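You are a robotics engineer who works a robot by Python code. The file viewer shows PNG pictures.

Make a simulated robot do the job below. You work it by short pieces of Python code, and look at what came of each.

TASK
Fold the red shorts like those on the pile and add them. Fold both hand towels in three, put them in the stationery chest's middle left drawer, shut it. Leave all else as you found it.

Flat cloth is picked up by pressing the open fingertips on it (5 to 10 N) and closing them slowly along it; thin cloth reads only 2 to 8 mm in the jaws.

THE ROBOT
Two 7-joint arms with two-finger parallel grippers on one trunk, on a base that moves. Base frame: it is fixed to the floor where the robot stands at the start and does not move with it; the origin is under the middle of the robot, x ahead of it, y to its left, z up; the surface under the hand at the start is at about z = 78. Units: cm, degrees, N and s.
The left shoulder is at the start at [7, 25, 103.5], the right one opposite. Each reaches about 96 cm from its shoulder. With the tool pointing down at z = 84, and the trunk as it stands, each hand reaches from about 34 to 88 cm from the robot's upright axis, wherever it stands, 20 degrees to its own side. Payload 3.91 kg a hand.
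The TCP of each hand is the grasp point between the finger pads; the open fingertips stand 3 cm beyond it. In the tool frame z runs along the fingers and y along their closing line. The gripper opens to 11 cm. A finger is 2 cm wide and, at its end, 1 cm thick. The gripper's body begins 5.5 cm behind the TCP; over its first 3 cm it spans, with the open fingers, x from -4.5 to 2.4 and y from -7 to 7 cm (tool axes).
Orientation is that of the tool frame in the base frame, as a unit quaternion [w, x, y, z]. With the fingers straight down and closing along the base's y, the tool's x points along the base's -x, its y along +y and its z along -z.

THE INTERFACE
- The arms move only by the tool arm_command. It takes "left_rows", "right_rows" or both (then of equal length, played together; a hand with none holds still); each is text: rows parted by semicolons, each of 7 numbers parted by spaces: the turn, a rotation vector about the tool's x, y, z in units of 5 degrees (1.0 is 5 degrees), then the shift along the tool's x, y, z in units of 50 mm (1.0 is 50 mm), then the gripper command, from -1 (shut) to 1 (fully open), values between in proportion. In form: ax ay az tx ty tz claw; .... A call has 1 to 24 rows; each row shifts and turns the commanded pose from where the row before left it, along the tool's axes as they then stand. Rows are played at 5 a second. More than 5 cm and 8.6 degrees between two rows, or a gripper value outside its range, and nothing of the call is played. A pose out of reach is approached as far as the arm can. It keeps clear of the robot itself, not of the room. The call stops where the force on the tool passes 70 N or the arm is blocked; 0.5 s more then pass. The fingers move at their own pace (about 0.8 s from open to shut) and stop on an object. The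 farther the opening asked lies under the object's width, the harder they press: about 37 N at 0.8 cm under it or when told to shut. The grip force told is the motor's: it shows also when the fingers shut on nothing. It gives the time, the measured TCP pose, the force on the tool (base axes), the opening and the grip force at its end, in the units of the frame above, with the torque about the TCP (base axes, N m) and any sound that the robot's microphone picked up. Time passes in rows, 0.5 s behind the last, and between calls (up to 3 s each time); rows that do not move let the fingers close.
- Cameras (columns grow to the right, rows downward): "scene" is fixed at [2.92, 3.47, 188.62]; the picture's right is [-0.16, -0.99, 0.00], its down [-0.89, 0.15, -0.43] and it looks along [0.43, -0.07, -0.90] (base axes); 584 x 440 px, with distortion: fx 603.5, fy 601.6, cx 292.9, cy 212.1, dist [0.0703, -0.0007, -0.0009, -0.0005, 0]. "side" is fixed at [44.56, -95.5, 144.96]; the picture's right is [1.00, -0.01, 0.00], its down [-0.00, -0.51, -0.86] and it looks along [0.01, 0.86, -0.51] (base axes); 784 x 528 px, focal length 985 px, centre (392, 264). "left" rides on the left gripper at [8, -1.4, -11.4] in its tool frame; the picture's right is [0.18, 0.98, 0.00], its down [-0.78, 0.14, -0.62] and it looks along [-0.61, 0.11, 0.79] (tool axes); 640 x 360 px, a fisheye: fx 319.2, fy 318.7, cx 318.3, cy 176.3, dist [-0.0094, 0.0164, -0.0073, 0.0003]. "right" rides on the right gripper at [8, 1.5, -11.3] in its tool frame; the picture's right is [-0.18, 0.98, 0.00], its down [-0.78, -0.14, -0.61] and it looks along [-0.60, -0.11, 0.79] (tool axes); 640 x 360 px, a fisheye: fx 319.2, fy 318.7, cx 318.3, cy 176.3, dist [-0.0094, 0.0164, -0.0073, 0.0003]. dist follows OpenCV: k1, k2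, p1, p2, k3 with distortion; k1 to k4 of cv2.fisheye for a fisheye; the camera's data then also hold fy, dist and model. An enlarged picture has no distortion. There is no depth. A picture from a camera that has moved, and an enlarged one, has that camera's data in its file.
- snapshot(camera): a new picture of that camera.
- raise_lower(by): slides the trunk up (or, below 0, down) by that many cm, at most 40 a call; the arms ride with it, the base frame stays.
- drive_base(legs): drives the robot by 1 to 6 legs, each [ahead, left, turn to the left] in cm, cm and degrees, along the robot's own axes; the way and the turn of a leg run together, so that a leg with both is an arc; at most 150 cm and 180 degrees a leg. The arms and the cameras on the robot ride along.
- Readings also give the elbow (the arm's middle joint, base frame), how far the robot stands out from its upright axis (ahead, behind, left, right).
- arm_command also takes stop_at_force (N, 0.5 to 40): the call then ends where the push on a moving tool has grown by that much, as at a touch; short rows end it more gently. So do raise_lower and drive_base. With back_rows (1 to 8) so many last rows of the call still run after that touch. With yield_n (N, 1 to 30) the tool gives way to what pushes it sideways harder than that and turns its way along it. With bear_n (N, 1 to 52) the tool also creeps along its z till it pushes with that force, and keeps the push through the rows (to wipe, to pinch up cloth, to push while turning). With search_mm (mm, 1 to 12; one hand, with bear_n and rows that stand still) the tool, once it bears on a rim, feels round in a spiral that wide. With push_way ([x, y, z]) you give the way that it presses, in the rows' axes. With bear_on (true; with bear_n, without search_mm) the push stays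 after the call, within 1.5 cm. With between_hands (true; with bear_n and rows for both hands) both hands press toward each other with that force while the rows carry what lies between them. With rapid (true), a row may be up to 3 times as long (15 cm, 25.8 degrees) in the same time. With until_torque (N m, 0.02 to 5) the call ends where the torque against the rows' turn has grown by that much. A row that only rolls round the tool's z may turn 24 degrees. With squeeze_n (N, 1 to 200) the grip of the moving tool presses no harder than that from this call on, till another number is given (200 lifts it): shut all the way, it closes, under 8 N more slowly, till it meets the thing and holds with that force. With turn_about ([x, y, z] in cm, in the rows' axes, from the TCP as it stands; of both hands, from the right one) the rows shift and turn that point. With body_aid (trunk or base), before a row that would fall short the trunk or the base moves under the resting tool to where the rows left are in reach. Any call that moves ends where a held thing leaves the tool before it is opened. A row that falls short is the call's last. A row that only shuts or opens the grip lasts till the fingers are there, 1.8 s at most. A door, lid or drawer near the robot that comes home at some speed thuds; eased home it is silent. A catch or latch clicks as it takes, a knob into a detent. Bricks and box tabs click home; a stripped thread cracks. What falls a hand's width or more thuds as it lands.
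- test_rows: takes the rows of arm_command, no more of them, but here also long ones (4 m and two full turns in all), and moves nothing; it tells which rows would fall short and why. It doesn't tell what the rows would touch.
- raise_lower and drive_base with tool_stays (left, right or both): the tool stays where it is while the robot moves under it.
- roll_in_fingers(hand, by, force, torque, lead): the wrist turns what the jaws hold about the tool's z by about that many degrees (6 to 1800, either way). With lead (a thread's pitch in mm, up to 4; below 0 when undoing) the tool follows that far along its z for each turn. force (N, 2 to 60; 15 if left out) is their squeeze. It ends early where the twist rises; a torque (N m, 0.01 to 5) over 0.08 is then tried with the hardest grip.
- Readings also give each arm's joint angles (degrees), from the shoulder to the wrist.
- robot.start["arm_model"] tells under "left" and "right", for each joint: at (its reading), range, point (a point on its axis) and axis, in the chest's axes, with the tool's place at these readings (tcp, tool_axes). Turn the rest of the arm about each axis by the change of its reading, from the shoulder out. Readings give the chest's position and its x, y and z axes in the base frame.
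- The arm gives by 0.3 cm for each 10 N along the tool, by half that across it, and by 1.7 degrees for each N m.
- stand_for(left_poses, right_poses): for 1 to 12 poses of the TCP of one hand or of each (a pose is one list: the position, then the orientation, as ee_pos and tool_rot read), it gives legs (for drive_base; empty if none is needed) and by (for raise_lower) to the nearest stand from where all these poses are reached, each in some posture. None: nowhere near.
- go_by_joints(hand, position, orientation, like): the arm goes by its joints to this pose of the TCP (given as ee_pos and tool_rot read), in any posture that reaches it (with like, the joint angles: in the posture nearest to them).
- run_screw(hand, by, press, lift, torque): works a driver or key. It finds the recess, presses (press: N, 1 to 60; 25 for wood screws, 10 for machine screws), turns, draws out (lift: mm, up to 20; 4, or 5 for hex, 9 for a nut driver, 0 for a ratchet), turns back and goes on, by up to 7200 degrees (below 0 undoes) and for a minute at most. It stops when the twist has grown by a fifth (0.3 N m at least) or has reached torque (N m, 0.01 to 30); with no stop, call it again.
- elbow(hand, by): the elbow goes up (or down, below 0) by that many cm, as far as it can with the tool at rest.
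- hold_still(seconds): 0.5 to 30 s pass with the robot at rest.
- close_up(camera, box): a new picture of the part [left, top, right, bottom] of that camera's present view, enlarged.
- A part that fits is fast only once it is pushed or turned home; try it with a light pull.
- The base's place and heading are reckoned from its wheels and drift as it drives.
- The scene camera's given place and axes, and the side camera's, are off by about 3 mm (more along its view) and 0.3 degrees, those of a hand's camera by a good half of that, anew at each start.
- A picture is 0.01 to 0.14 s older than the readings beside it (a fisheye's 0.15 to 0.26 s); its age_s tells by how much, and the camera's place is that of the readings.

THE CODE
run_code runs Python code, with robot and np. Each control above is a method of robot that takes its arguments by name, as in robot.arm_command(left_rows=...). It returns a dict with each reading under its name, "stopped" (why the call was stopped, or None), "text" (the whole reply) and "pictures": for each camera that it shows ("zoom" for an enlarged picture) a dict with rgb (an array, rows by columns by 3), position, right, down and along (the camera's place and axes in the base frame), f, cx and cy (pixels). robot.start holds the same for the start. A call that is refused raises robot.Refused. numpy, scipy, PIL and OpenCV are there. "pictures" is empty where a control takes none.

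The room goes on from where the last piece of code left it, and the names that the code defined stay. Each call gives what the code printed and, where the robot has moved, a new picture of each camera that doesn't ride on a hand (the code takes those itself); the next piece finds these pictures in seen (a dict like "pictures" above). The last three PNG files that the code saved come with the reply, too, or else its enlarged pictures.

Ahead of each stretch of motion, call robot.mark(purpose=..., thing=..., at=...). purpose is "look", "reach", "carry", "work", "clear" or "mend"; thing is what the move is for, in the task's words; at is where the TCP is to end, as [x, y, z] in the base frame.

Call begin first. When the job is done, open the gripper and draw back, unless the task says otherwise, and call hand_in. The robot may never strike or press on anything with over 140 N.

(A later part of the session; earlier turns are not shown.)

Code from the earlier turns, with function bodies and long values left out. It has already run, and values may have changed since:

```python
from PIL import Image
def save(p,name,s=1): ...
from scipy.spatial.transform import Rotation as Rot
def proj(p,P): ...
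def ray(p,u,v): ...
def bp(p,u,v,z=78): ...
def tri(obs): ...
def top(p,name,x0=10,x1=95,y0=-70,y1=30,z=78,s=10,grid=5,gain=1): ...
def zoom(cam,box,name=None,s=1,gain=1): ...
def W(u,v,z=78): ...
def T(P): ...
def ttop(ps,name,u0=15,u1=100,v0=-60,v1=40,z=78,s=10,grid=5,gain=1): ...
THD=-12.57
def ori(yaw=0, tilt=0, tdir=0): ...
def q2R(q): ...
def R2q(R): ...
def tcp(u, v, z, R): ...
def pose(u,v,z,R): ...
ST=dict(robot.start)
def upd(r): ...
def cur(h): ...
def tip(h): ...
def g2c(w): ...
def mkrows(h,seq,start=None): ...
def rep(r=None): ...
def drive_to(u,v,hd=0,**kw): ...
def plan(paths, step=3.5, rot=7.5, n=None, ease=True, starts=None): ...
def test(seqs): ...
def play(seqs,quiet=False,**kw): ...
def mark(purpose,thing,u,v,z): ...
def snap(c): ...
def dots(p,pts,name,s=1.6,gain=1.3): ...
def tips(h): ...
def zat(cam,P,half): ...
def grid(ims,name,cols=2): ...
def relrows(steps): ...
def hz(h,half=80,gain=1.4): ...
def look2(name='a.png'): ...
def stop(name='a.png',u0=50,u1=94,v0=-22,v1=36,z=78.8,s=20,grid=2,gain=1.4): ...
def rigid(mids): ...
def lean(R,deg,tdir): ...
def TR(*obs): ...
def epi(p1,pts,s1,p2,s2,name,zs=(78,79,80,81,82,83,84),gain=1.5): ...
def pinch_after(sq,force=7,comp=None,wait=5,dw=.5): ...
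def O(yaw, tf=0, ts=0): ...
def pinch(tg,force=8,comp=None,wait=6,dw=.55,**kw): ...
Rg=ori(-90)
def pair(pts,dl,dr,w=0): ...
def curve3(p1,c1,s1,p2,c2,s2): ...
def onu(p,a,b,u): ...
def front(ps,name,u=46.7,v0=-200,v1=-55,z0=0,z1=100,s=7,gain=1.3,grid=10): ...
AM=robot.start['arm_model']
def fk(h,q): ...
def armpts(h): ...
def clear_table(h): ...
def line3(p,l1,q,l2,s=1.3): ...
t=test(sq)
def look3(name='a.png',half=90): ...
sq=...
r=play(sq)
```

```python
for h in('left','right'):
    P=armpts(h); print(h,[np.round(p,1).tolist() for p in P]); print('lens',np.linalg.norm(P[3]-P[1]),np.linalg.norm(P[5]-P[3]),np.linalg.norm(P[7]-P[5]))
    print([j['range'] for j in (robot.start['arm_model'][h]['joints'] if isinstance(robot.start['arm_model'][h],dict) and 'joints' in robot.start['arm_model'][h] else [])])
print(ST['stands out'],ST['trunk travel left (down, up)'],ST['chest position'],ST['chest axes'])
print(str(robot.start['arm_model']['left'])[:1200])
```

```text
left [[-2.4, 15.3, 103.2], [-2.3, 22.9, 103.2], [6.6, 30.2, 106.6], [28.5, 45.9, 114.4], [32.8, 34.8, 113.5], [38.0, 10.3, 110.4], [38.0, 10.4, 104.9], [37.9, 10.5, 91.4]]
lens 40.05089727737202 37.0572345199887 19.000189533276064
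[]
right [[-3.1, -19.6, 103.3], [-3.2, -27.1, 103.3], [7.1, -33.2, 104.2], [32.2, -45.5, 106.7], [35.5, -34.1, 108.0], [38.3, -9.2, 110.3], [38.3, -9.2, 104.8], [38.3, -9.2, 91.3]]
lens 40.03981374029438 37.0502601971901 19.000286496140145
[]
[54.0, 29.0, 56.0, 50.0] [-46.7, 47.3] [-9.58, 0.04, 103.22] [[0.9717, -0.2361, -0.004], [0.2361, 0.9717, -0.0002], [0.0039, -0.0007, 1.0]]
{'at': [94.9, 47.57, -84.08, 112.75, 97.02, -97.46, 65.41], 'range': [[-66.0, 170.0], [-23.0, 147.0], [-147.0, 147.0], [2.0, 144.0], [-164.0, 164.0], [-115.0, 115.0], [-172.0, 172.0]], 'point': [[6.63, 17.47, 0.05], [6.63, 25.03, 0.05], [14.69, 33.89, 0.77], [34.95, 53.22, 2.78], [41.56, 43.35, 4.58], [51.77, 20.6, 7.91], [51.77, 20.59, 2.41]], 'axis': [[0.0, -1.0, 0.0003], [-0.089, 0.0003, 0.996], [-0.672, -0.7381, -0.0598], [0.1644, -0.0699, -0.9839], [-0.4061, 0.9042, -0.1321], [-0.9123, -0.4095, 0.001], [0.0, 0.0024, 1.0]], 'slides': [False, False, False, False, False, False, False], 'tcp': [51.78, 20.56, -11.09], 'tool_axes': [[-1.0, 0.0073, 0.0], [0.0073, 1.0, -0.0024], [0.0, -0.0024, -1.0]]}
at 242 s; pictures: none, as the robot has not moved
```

```python
from scipy.optimize import least_squares
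def chest_for(u,v,hd,z=103.25):
    return W(u,v,z), Rot.from_euler('z',hd+THD,degrees=True)
def ik(h,tipuvz,R,stand,q0,wq=0.02):
    c,C=chest_for(*stand); p=C.inv().apply(W(*tipuvz)-3*R.as_matrix()[:,2]-c); Rc=C.inv()*R
    rg=np.array(AM[h]['range']); q0=np.clip(np.array(q0,float),rg[:,0]+.5,rg[:,1]-.5)
    def f(q):
        P,Rt=fk(h,q); return np.r_[P[-1]-p,30*(Rt*Rc.inv()).as_rotvec(),wq*(q-q0)]
    s=least_squares(f,q0,bounds=(rg[:,0],rg[:,1])); P,_=fk(h,s.x)
    return s.x,np.linalg.norm(s.fun[:6]),[T(c+C.apply(a)) for a in P]
def segd(P,lo,hi):
    d=[]
    for a,b in((P[1],P[3]),(P[3],P[5])):
        X=np.linspace(a,b,30); d.append(round(float(np.linalg.norm(X-np.clip(X,lo,hi),axis=1).min()),1))
    return d
TB=(np.array([22.6,-68.5,73]),np.array([93,34,78])); DF=(np.array([15.3,-120.7,33]),np.array([17.2,-73.5,56])); CH=(np.array([45,-170,0]),np.array([93,-71,79.5]))
for stand in[(-22,-118,10),(-22,-114,14),(-22,-120,16),(-22,-118,10,93)]:
    print('stand',stand)
    for h,v in(('left',-89),('right',-108.7)):
        q=np.array(ST[h+'_joint angles'])
        for (u,z) in[(30,88),(33,75),(35,62),(36,52),(36,44),(31,38)]:
            q,e,P=ik(h,(u,v,z),Rg,stand,q,.01)
            if z in(75,52,38): print(' ',h,z,np.round(q).astype(int).tolist(),'err %.2f'%e,'elb',np.round(P[3]).tolist(),'table',segd(P,*TB),'front',segd(P,*DF),'chest',segd(P,*CH))
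```

```text
stand (-22, -118, 10)
  left 75 [97, 39, -109, 99, 93, -75, -41] err 0.00 elb [8.0, -63.0, 107.0] table [32.2, 25.0] front [51.8, 43.9] chest [46.6, 21.2]
  left 52 [76, 28, -114, 76, 84, -58, -47] err 0.01 elb [12.0, -69.0, 94.0] table [19.4, 11.9] front [38.4, 25.8] chest [36.3, 9.0]
  left 38 [63, 24, -118, 66, 79, -46, -47] err 0.00 elb [10.0, -72.0, 86.0] table [15.1, 10.8] front [30.2, 13.3] chest [35.3, 14.0]
  right 75 [85, 18, -94, 94, -95, 85, -4] err 0.00 elb [29.0, -145.0, 100.0] table [79.4, 44.5] front [50.9, 43.9] chest [26.4, 21.2]
  right 52 [68, 12, -103, 73, -106, 68, -14] err 0.01 elb [26.0, -141.0, 88.0] table [73.6, 40.2] front [39.4, 26.0] chest [21.0, 9.0]
  right 38 [56, 6, -107, 60, -113, 57, -14] err 0.00 elb [22.0, -138.0, 81.0] table [69.6, 42.3] front [30.5, 14.2] chest [23.3, 14.0]
stand (-22, -114, 14)
  left 75 [96, 29, -108, 95, 94, -75, -39] err 0.00 elb [9.0, -62.0, 107.0] table [31.7, 24.9] front [51.8, 43.9] chest [45.9, 21.2]
  left 52 [76, 18, -114, 72, 85, -59, -46] err 0.01 elb [12.0, -69.0, 93.0] table [18.7, 11.2] front [37.7, 25.8] chest [36.0, 9.0]
  left 38 [63, 15, -118, 62, 79, -48, -46] err 0.00 elb [10.0, -71.0, 85.0] table [14.8, 10.5] front [29.4, 13.1] chest [35.6, 14.0]
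  right 75 [85, 30, -93, 103, -95, 85, -2] err 0.00 elb [29.0, -145.0, 100.0] table [77.3, 44.5] front [50.2, 43.9] chest [25.9, 21.2]
  right 52 [68, 23, -102, 82, -109, 67, -11] err 0.00 elb [27.0, -142.0, 89.0] table [73.4, 40.2] front [40.2, 26.0] chest [19.9, 9.0]
  right 38 [56, 17, -106, 70, -116, 57, -10] err 0.00 elb [24.0, -138.0, 81.0] table [69.8, 42.3] front [31.3, 14.4] chest [21.3, 14.0]
stand (-22, -120, 16)
  left 75 [96, 32, -108, 93, 95, -75, -47] err 0.00 elb [6.0, -66.0, 106.0] table [33.0, 25.4] front [51.8, 43.9] chest [47.9, 21.2]
  left 52 [76, 21, -113, 69, 87, -59, -54] err 0.01 elb [9.0, -72.0, 93.0] table [20.5, 12.9] front [37.7, 25.6] chest [38.3, 9.0]
  left 38 [63, 17, -116, 59, 82, -48, -55] err 0.00 elb [7.0, -75.0, 85.0] table [17.9, 13.3] front [29.9, 12.8] chest [38.0, 14.0]
  right 75 [85, 24, -94, 97, -95, 85, 0] err 0.00 elb [31.0, -146.0, 100.0] table [79.6, 44.5] front [51.1, 43.9] chest [25.0, 21.2]
  right 52 [68, 17, -102, 76, -107, 68, -9] err 0.00 elb [29.0, -142.0, 89.0] table [74.2, 40.2] front [40.5, 26.0] chest [18.9, 9.0]
  right 38 [56, 11, -107, 63, -114, 57, -9] err 0.00 elb [24.0, -139.0, 81.0] table [70.1, 42.3] front [31.4, 14.4] chest [20.8, 14.0]
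stand (-22, -118, 10, 93)
  left 75 [104, 40, -104, 99, 100, -84, -42] err 0.00 elb [7.0, -63.0, 101.0] table [27.6, 22.3] front [45.4, 42.8] chest [44.4, 21.2]
  left 52 [85, 32, -111, 86, 87, -66, -45] err 0.00 elb [11.0, -67.0, 89.0] table [16.4, 8.9] front [34.3, 25.1] chest [35.9, 9.0]
  left 38 [73, 31, -116, 82, 78, -54, -41] err 0.01 elb [10.0, -68.0, 82.0] table [13.3, 8.5] front [27.1, 12.7] chest [35.3, 14.0]
  right 75 [93, 19, -89, 95, -86, 92, -4] err 0.00 elb [29.0, -145.0, 95.0] table [77.8, 44.5] front [45.0, 42.8] chest [22.9, 21.2]
  right 52 [76, 15, -100, 83, -101, 75, -10] err 0.00 elb [28.0, -144.0, 84.0] table [75.0, 40.2] front [37.1, 26.0] chest [17.8, 9.0]
  right 38 [65, 12, -106, 77, -111, 66, -7] err 0.00 elb [25.0, -142.0, 76.0] table [73.1, 42.3] front [30.0, 14.3] chest [19.9, 14.0]
at 242 s; pictures: none, as the robot has not moved
```

```python
mark('carry','orange hand towel',24.5,-105.5,88)
r=drive_to(-22,-120,13)
L=snap('left');R=snap('right')
grid([dots(L,[W(17.2,-73.5,56),W(17.2,-120.7,56),W(12.4,-96.8,45.2),W(43.4,-97,67),W(22.6,-68.5,78)],None,1.5,1.1),dots(R,[W(17.2,-73.5,56),W(17.2,-120.7,56),W(12.4,-96.8,45.2),W(43.4,-97,67),W(53.7,-116.7,37.3)],None,1.5,1.1)],'a.png')
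```

```text
left tip [ 21.26 -91.98  88.18] z [-0.01  0.   -1.  ] x [-0.23  0.97  0.  ] w 1.8 gf 20.5 F [0.0, -0.5, -0.4] j [111, 39, -103, 119, 105, -83, -12]
right tip [  26.25 -111.04   88.12] z [-0. -0. -1.] x [-0.23  0.97 -0.  ] w 1.7 gf 20.2 F [0.0, 0.4, -0.3] j [95, 29, -85, 113, -83, 96, -6]
base uv [ -22.7  -115.36] hd 12.37 chest z 103.22 t 248.0
at 248 s; pictures: scene, side, a.png
```

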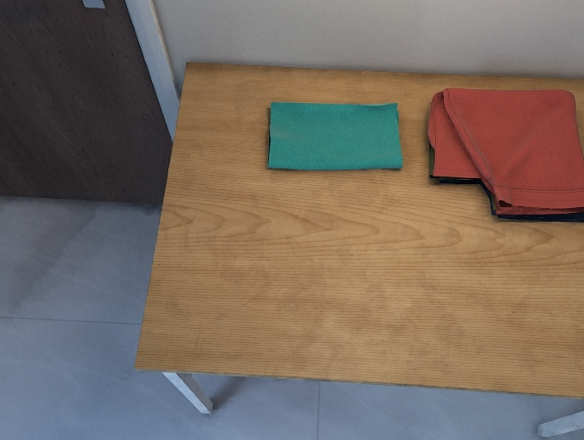

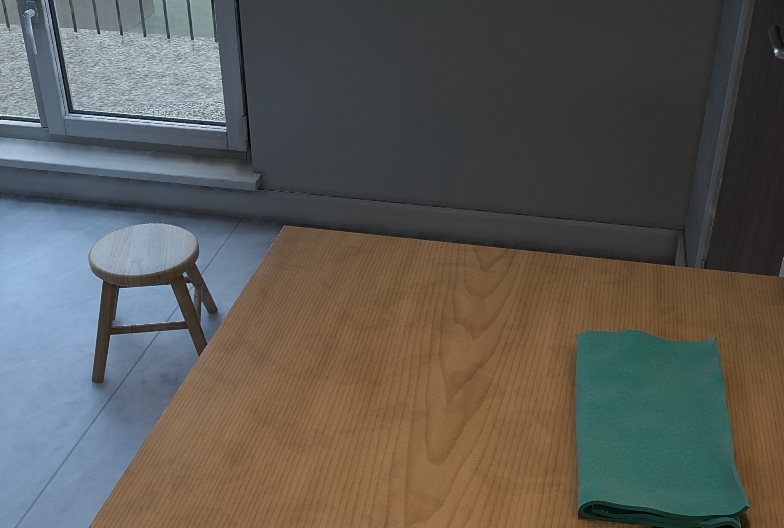

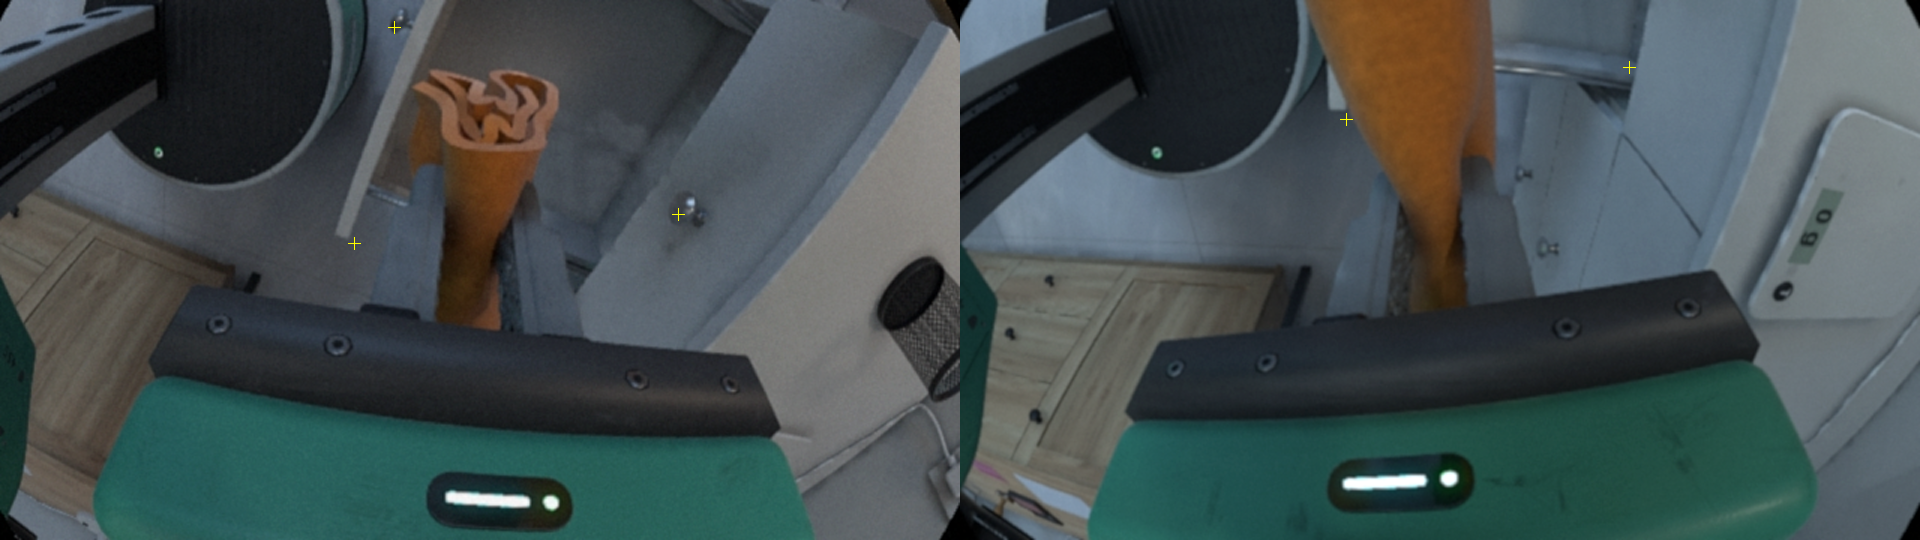

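```python
L1,R1=L,R
ttop(L,'a.png',5,55,-128,-68,56,15,2,1.4)
ttop(R,'b.png',5,55,-128,-98,56,15,2,1.4)
print('knob',np.round(T(bp(L,401/1.5,17/1.5,45.2)),1),'top knob',np.round(T(bp(L,688/1.5,207/1.5,67)),1))
print('corner in',np.round(T(bp(L,348/1.5,238/1.5,56)),1),'out',np.round(T(bp(L,337/1.5,235/1.5,56)),1), 'R out',np.round(T(bp(R,(1329-960)/1.5,108/1.5,56)),1))
TR((L,337,235,1.5),(R,1329-960,108,1.5))
dots(L,[],'c.png',2.2,1.5)
```

```text
knob [ 12.8 -95.4  45.2] top knob [ 43.9 -95.9  67. ]
corner in [  16.3 -120.2   56. ] out [  14.9 -120.4   56. ] R out [  15.5 -119.5   56. ]
[  15.35 -119.32   57.07] [0.36 0.36]
at 248 s; pictures: a.png, b.png, c.png
```

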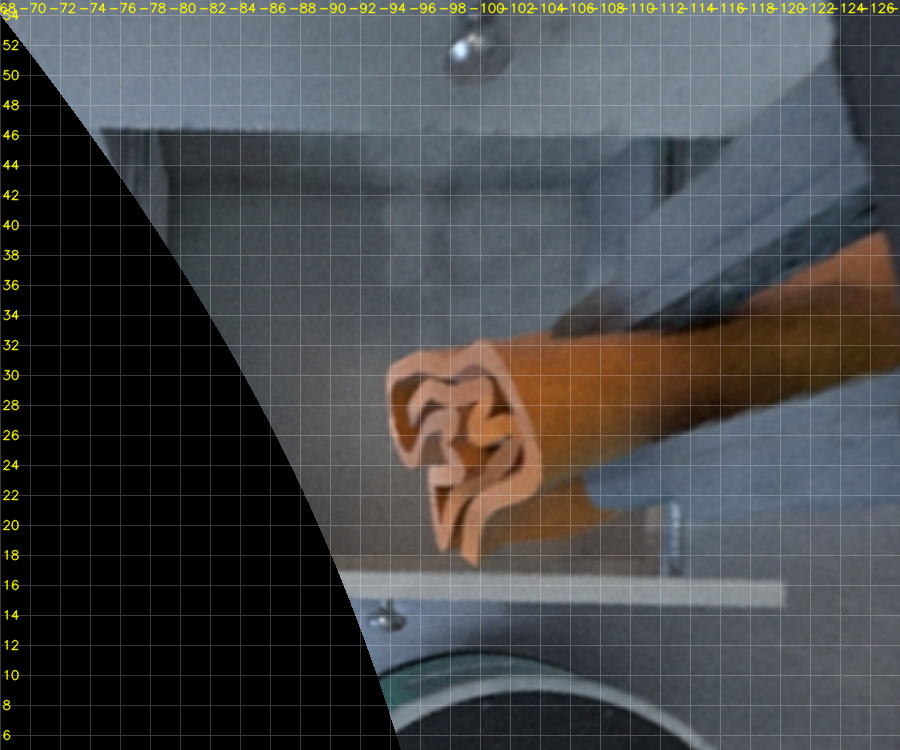

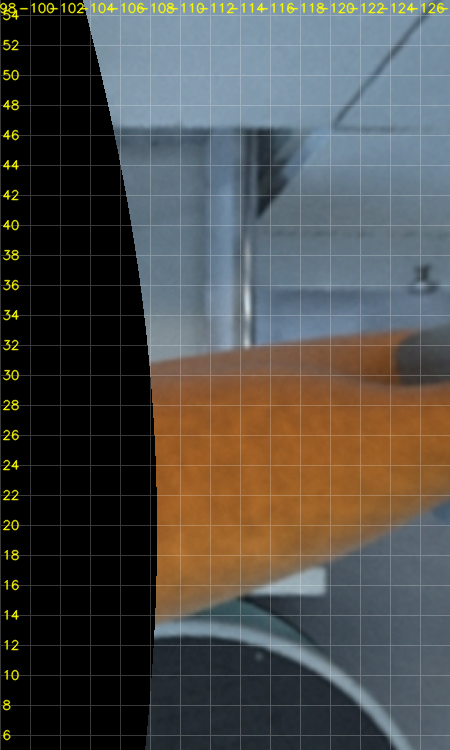

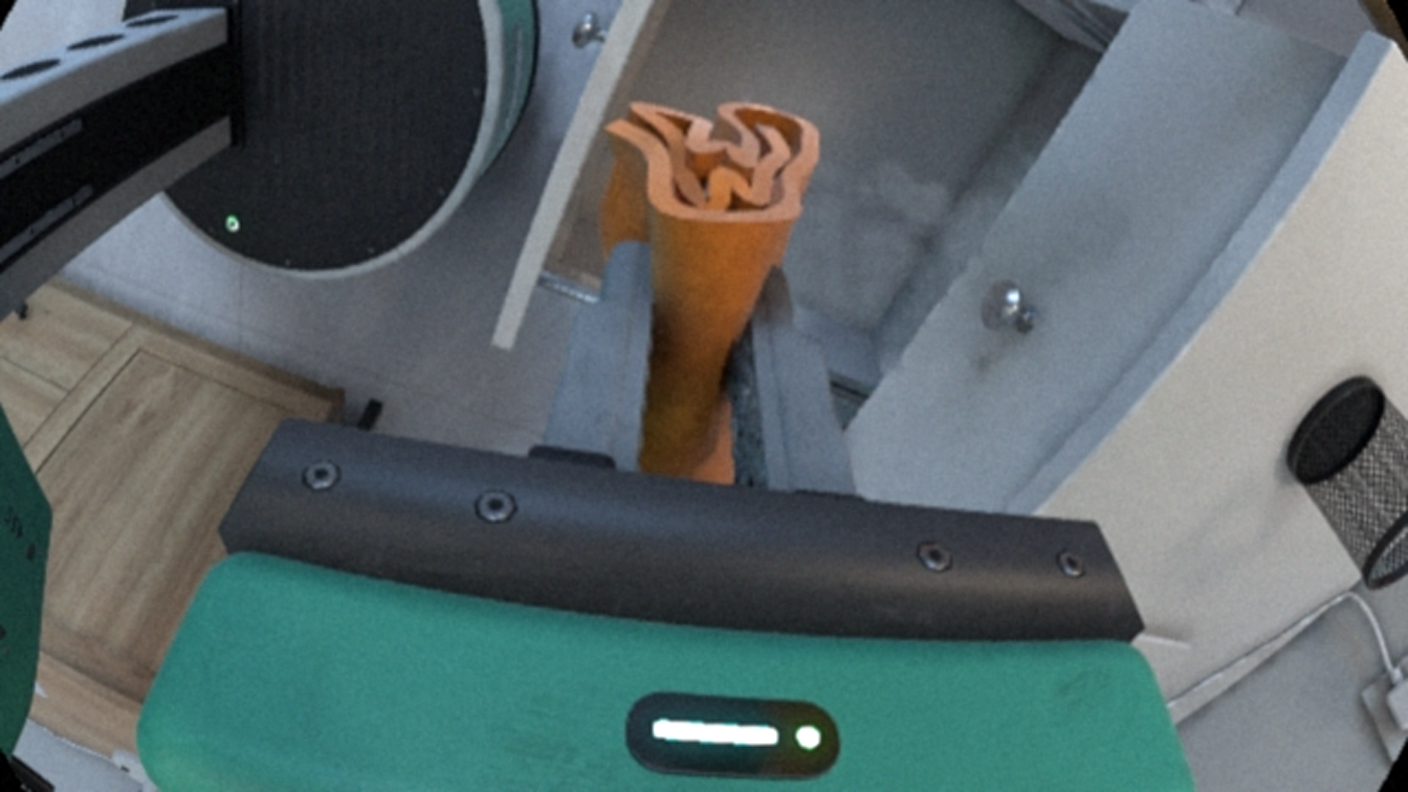

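```python
mark('carry','orange hand towel',33.5,-98.2,58)
sq=plan(rigid([(29.5,-99.3,79,-8),(32.5,-98.3,68,-13.2),(33.5,-98.2,58,-13.7)]),step=3.6)
t=test(sq)
if 'every row' in t['text']:
    r=play(sq); print(clear_table('left'))
    L=snap('left');R=snap('right')
    grid([dots(L,[],None,1.5,1.5),dots(R,[],None,1.5,1.5)],'a.png')
    ttop(L,'b.png',10,58,-124,-70,37,15,2,1.6)
```

```text
11 rows: every row is in reach
left tip [ 33.41 -88.36  58.  ] z [-0.01 -0.   -1.  ] x [-0.01  1.   -0.  ] w 1.79 gf 20.4 F [0.0, -1.5, -0.3] j [82, 28, -114, 86, 84, -62, -41]
right tip [  33.66 -108.11   57.93] z [-0.01 -0.01 -1.  ] x [-0.01  1.   -0.  ] w 1.69 gf 19.8 F [0.5, 1.3, -0.1] j [72, 21, -100, 88, -107, 74, -7]
base uv [ -22.7  -115.36] hd 12.37 chest z 103.35 t 250.8
(array([ 10.4, -65.1,  97.8]), [23.2, 13.8, 19.9])
at 251 s; pictures: scene, side, a.png, b.png
```

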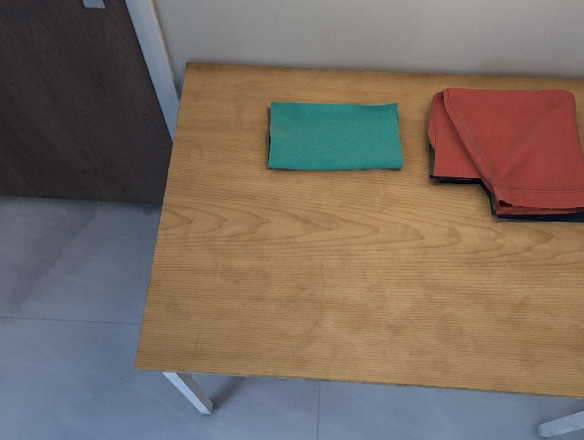

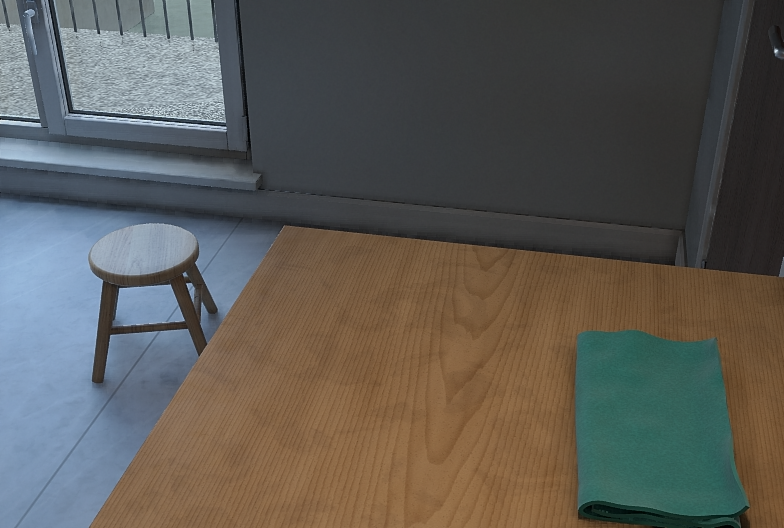

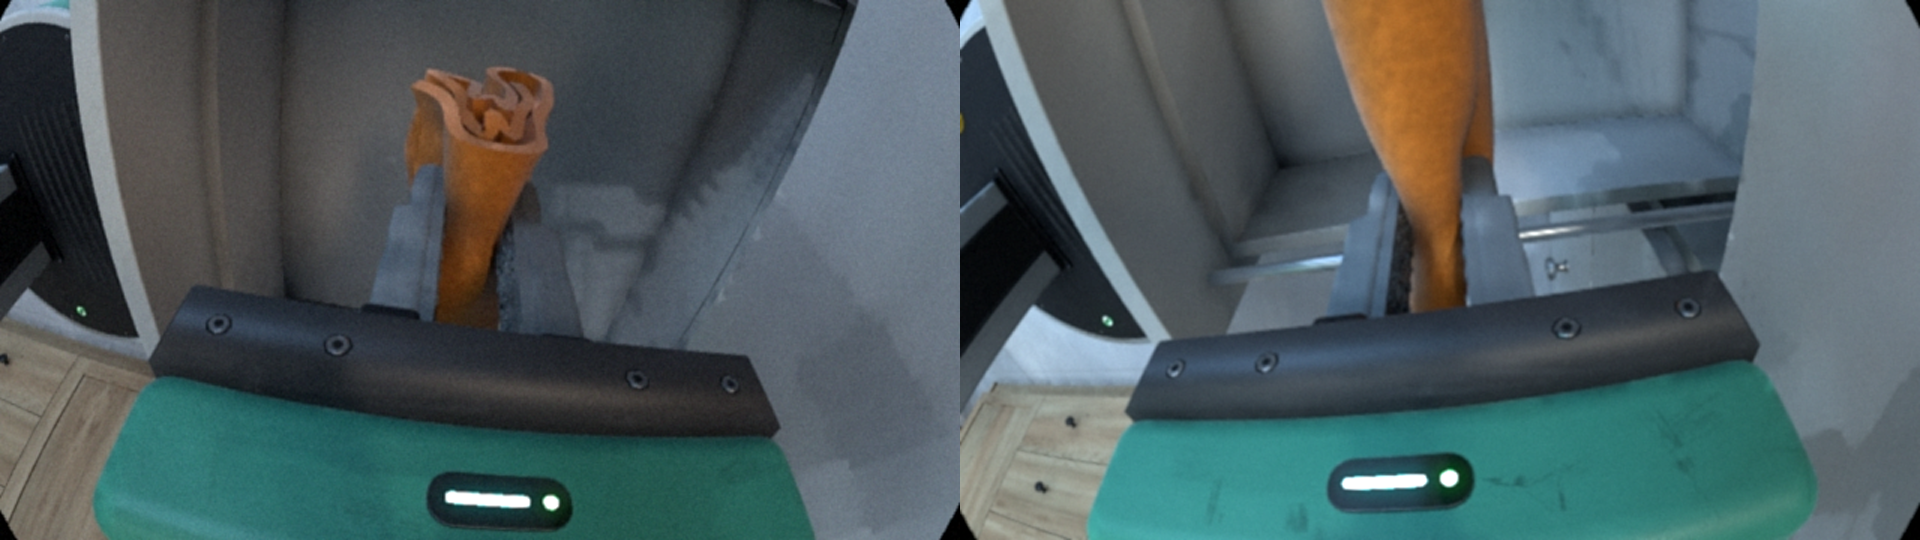

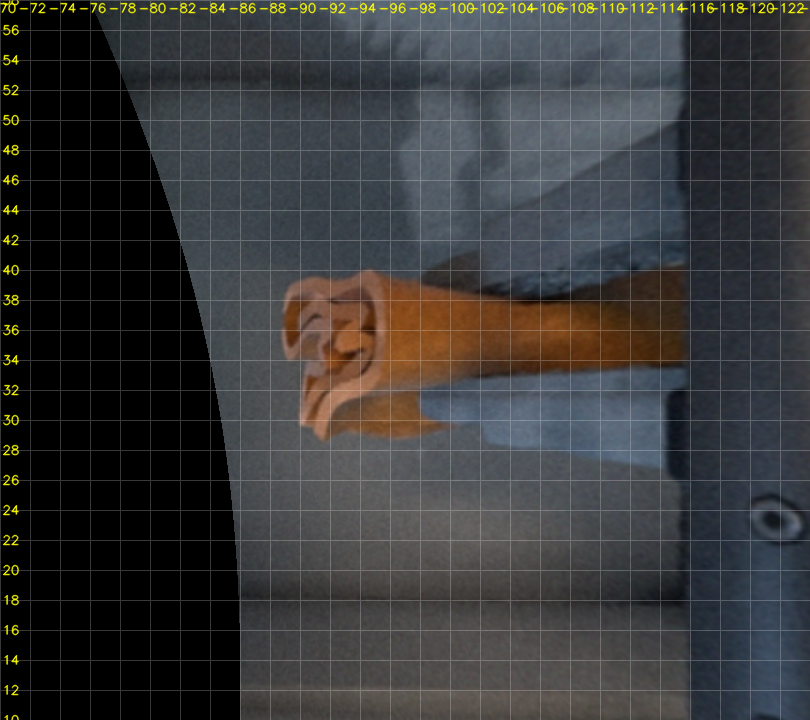

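```python
L2,R2=L,R
TR((R2,1681-960,112,1.5),(L1,877,340,2.2))
for z in(35,36,37,38):
    print(z,'R2 back',np.round(T(bp(R2,(1681-960)/1.5,112/1.5,z)),1),'L1 back',np.round(T(bp(L1,877/2.2,340/2.2,z)),1),'R2 front',np.round(T(bp(R2,(1279-960)/1.5,165/1.5,z)),1))
print('rail at front',np.round(onu(R2,(1213-960)/1.5,277/1.5,17.1),1),np.round(onu(L1,540/2.2,281/2.2,16.6),1))
print('wall top at front',np.round(onu(R2,(1228-960)/1.5,247/1.5,17.5),1))
z1=zoom('right',[400,20,540,160],'a.png',1.2,1.6); z2=zoom('right',[140,70,280,210],'b.png',1.2,1.8)
ttop([L1],'c.png',40,60,-124,-70,37,15,2,2)
```

```text
[  40.67 -104.7    61.22] [0.09 0.09]
35 R2 back [  53.9 -115.7   35. ] L1 back [  54.9 -117.5   35. ] R2 front [  17.9 -115.4   35. ]
36 R2 back [  53.4 -115.3   36. ] L1 back [  54.4 -117.    36. ] R2 front [  18.4 -115.    36. ]
37 R2 back [  52.9 -114.9   37. ] L1 back [  53.8 -116.5   37. ] R2 front [  18.9 -114.6   37. ]
38 R2 back [  52.4 -114.4   38. ] L1 back [  53.3 -116.    38. ] R2 front [  19.3 -114.2   38. ]
rail at front [  17.1 -116.1   49.7] [  16.6 -119.7   45.1]
wall top at front [  17.5 -115.6   47.1]
at 251 s; pictures: a.png, b.png, c.png
```

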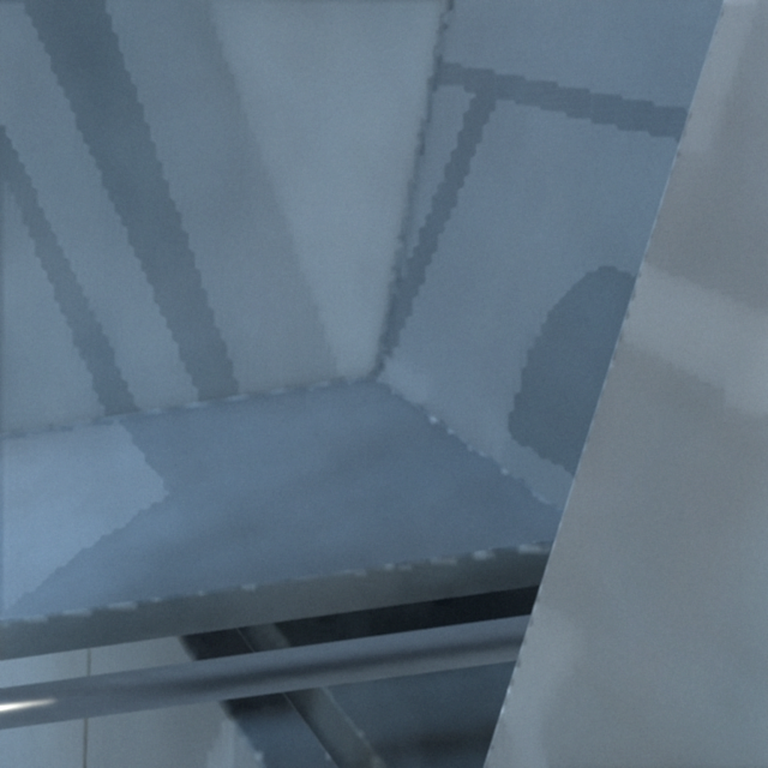

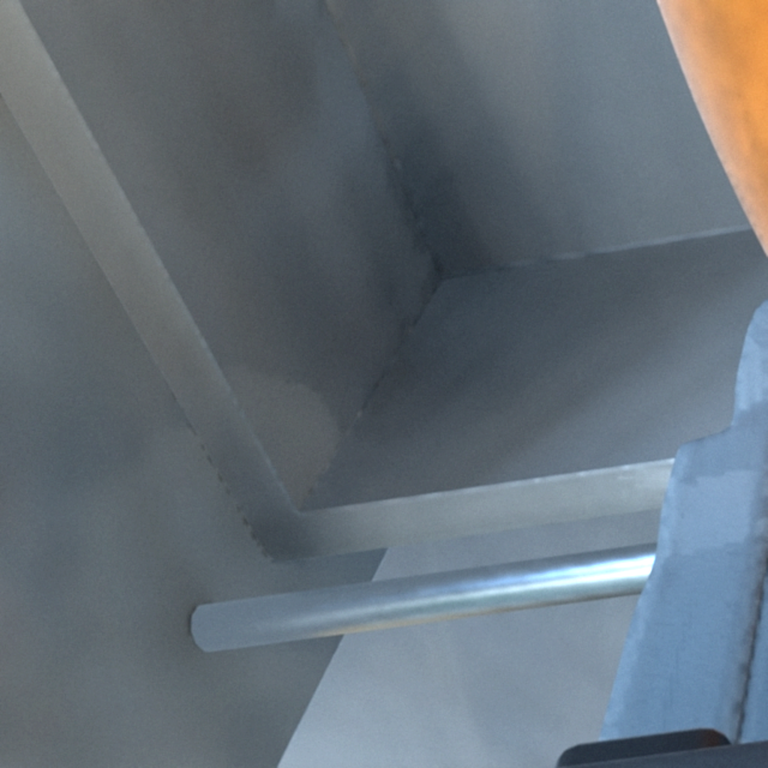

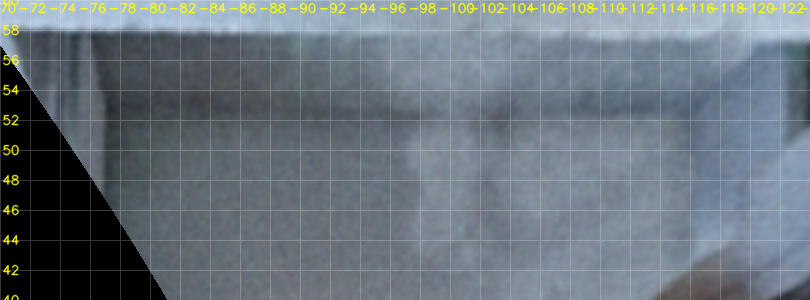

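```python
mark('carry','orange hand towel',36,-98.2,44.5)
sq=plan(rigid([(36.2,-98.2,44.5,0)]),step=3)
t=test(sq)
if 'every row' in t['text']:
    r=play(sq); print(clear_table('left'))
    L=snap('left');R=snap('right'); L3,R3=L,R
    grid([dots(L,[],None,1.5,1.5),dots(R,[],None,1.5,1.5)],'a.png')
    def prof(p,z,v0,v1,u0,u1):
        im=ttop(p,None,u0,u1,v0,v1,z,20,0).astype(float).mean((1,2)); return u1-np.arange(len(im))/20,im
    ims=[]
    for z in(35,36,37,38):
        ims.append(np.hstack([ttop(p,None,14,57,v0,v0+6,z,18,0,1.8) for p,v0 in((L2,-94),(L3,-94),(R2,-113),(R3,-113))]+[np.zeros((774,12,3),np.uint8)]))
    Image.fromarray(np.hstack(ims)).save('b.png')
```

```text
6 rows: every row is in reach
left tip [ 36.   -88.29  44.59] z [-0.01  0.   -1.  ] x [-0.01  1.    0.  ] w 1.79 gf 20.4 F [-0.3, -1.9, 0.0] j [69, 18, -114, 64, 84, -54, -50]
right tip [  36.37 -108.03   44.53] z [-0. -0. -1.] x [-0.  1. -0.] w 1.69 gf 20.7 F [0.2, 1.3, -0.3] j [62, 14, -103, 67, -110, 63, -17]
base uv [ -22.7  -115.36] hd 12.37 chest z 103.27 t 252.6
(array([ 11.5, -71. ,  88.7]), [15.6, 9.4, 19.7])
at 253 s; pictures: scene, side, a.png, b.png
```

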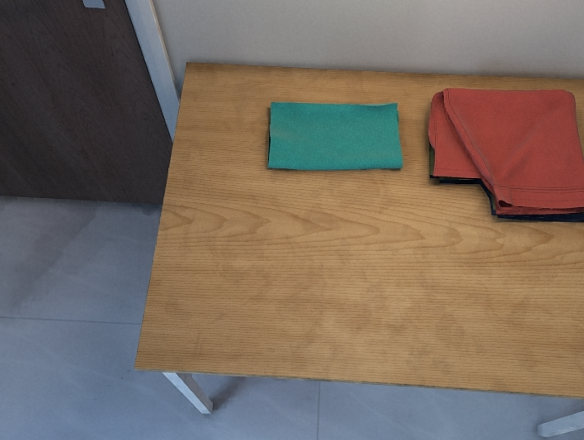

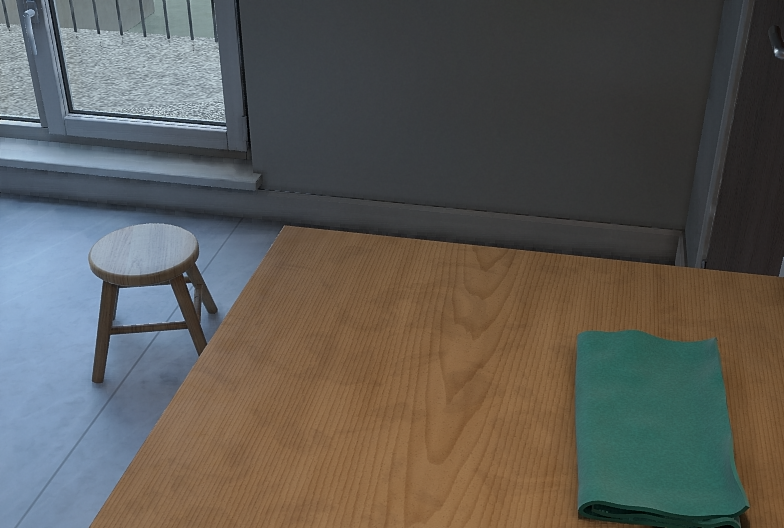

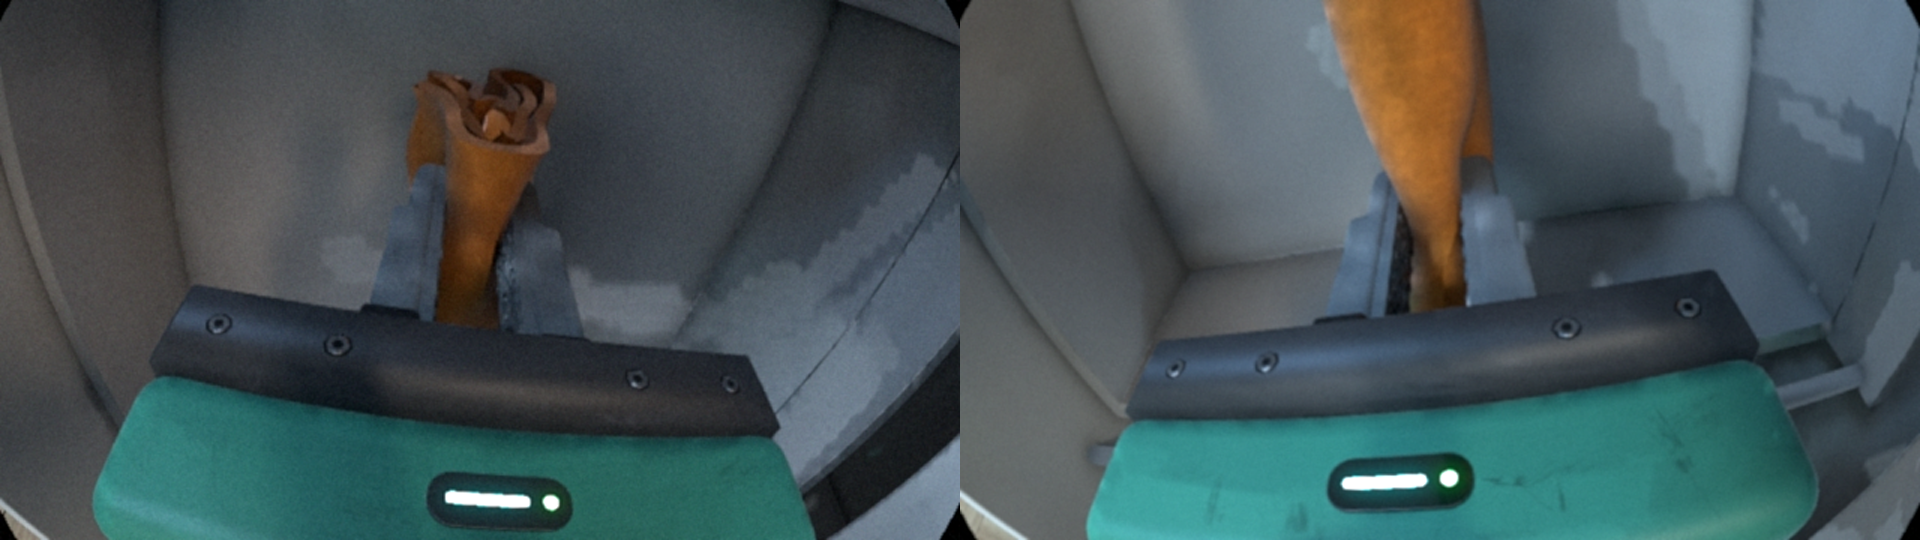

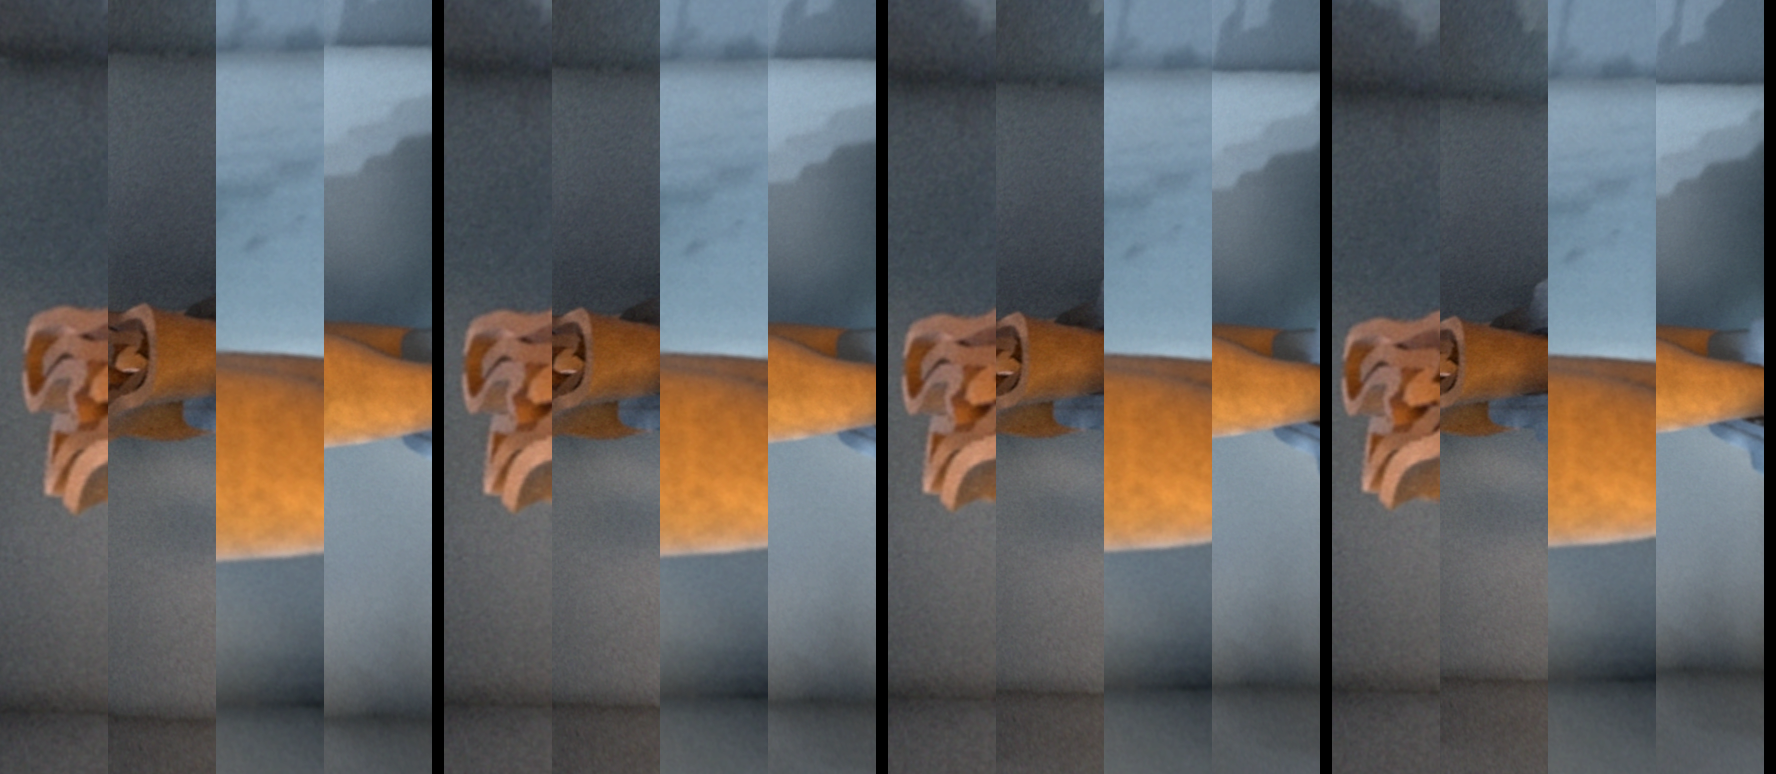

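```python
q=np.array(ST['left_joint angles']); b=(-22.7,-115.36,12.37)
for u,z in[(36,41),(32,38.9),(32,37.5),(32,50)]:
    q,e,P=ik('left',(u,-88.3,z),Rg,b,q,.01); print(u,z,segd(P,*TB))
mark('carry','orange hand towel',32.3,-98.2,38.1)
sq=plan(rigid([(36.5,-98.2,41.5,0),(35.2,-98.2,40.1,0),(33.5,-98.2,39.3,0),(32,-98.2,38.9,0),(32.3,-98.2,38.0,0)]),step=1.1)
t=test(sq)
if 'every row' in t['text']:
    r=play(sq); print(clear_table('left'))
    grid([dots(snap('left'),[],None,1.5,1.5),dots(snap('right'),[],None,1.5,1.5)],'a.png')
```

```text
36 41 [15.1, 10.5]
32 38.9 [15.3, 10.4]
32 37.5 [15.2, 10.9]
32 50 [19.5, 10.1]
10 rows: every row is in reach
left tip [ 32.11 -88.27  38.12] z [-0.01  0.   -1.  ] x [-0.01  1.    0.  ] w 1.79 gf 20.1 F [-0.6, -1.5, 1.8] j [63, 18, -117, 61, 81, -49, -49]
right tip [  32.38 -107.97   38.15] z [-0. -0. -1.] x [-0.  1. -0.] w 1.69 gf 20.3 F [-1.0, 1.7, 5.7] j [56, 12, -105, 64, -114, 58, -14]
base uv [ -22.7  -115.36] hd 12.37 chest z 103.26 t 255.1
(array([ 10. , -71.8,  85.2]), [14.9, 10.2, 19.9])
at 255 s; pictures: scene, side, a.png
```

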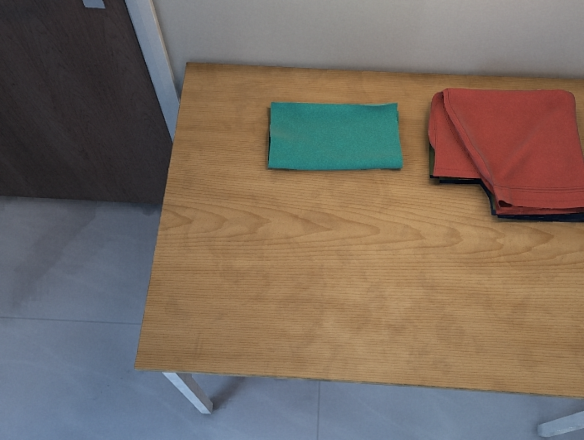

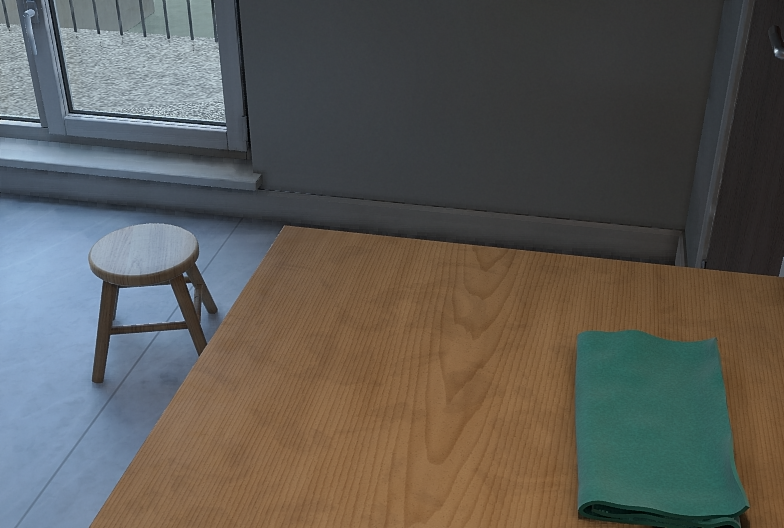

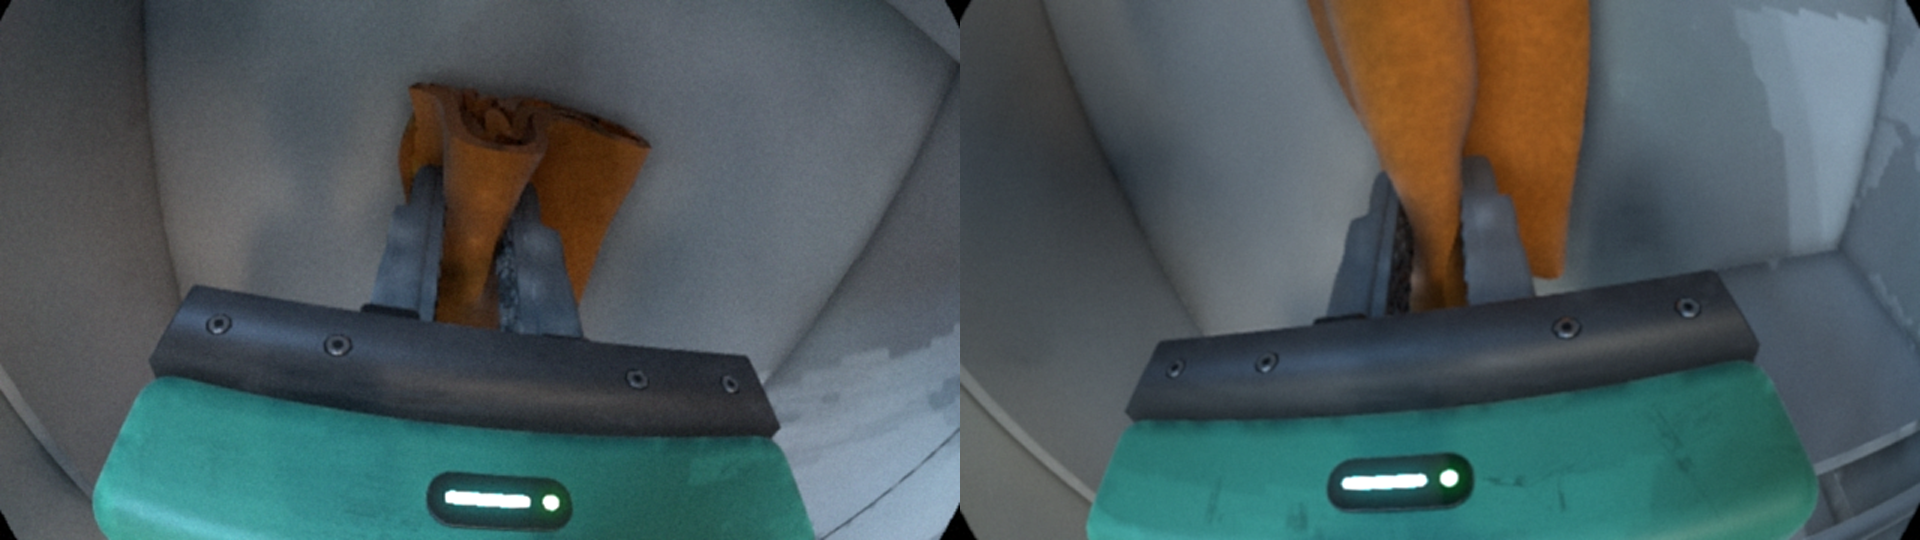

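```python
zoom('left',[230,30,450,200],'a.png',1.4,2.0); zoom('right',[200,0,440,200],'b.png',1.4,1.5)
```

```text
at 255 s; pictures: a.png, b.png
```

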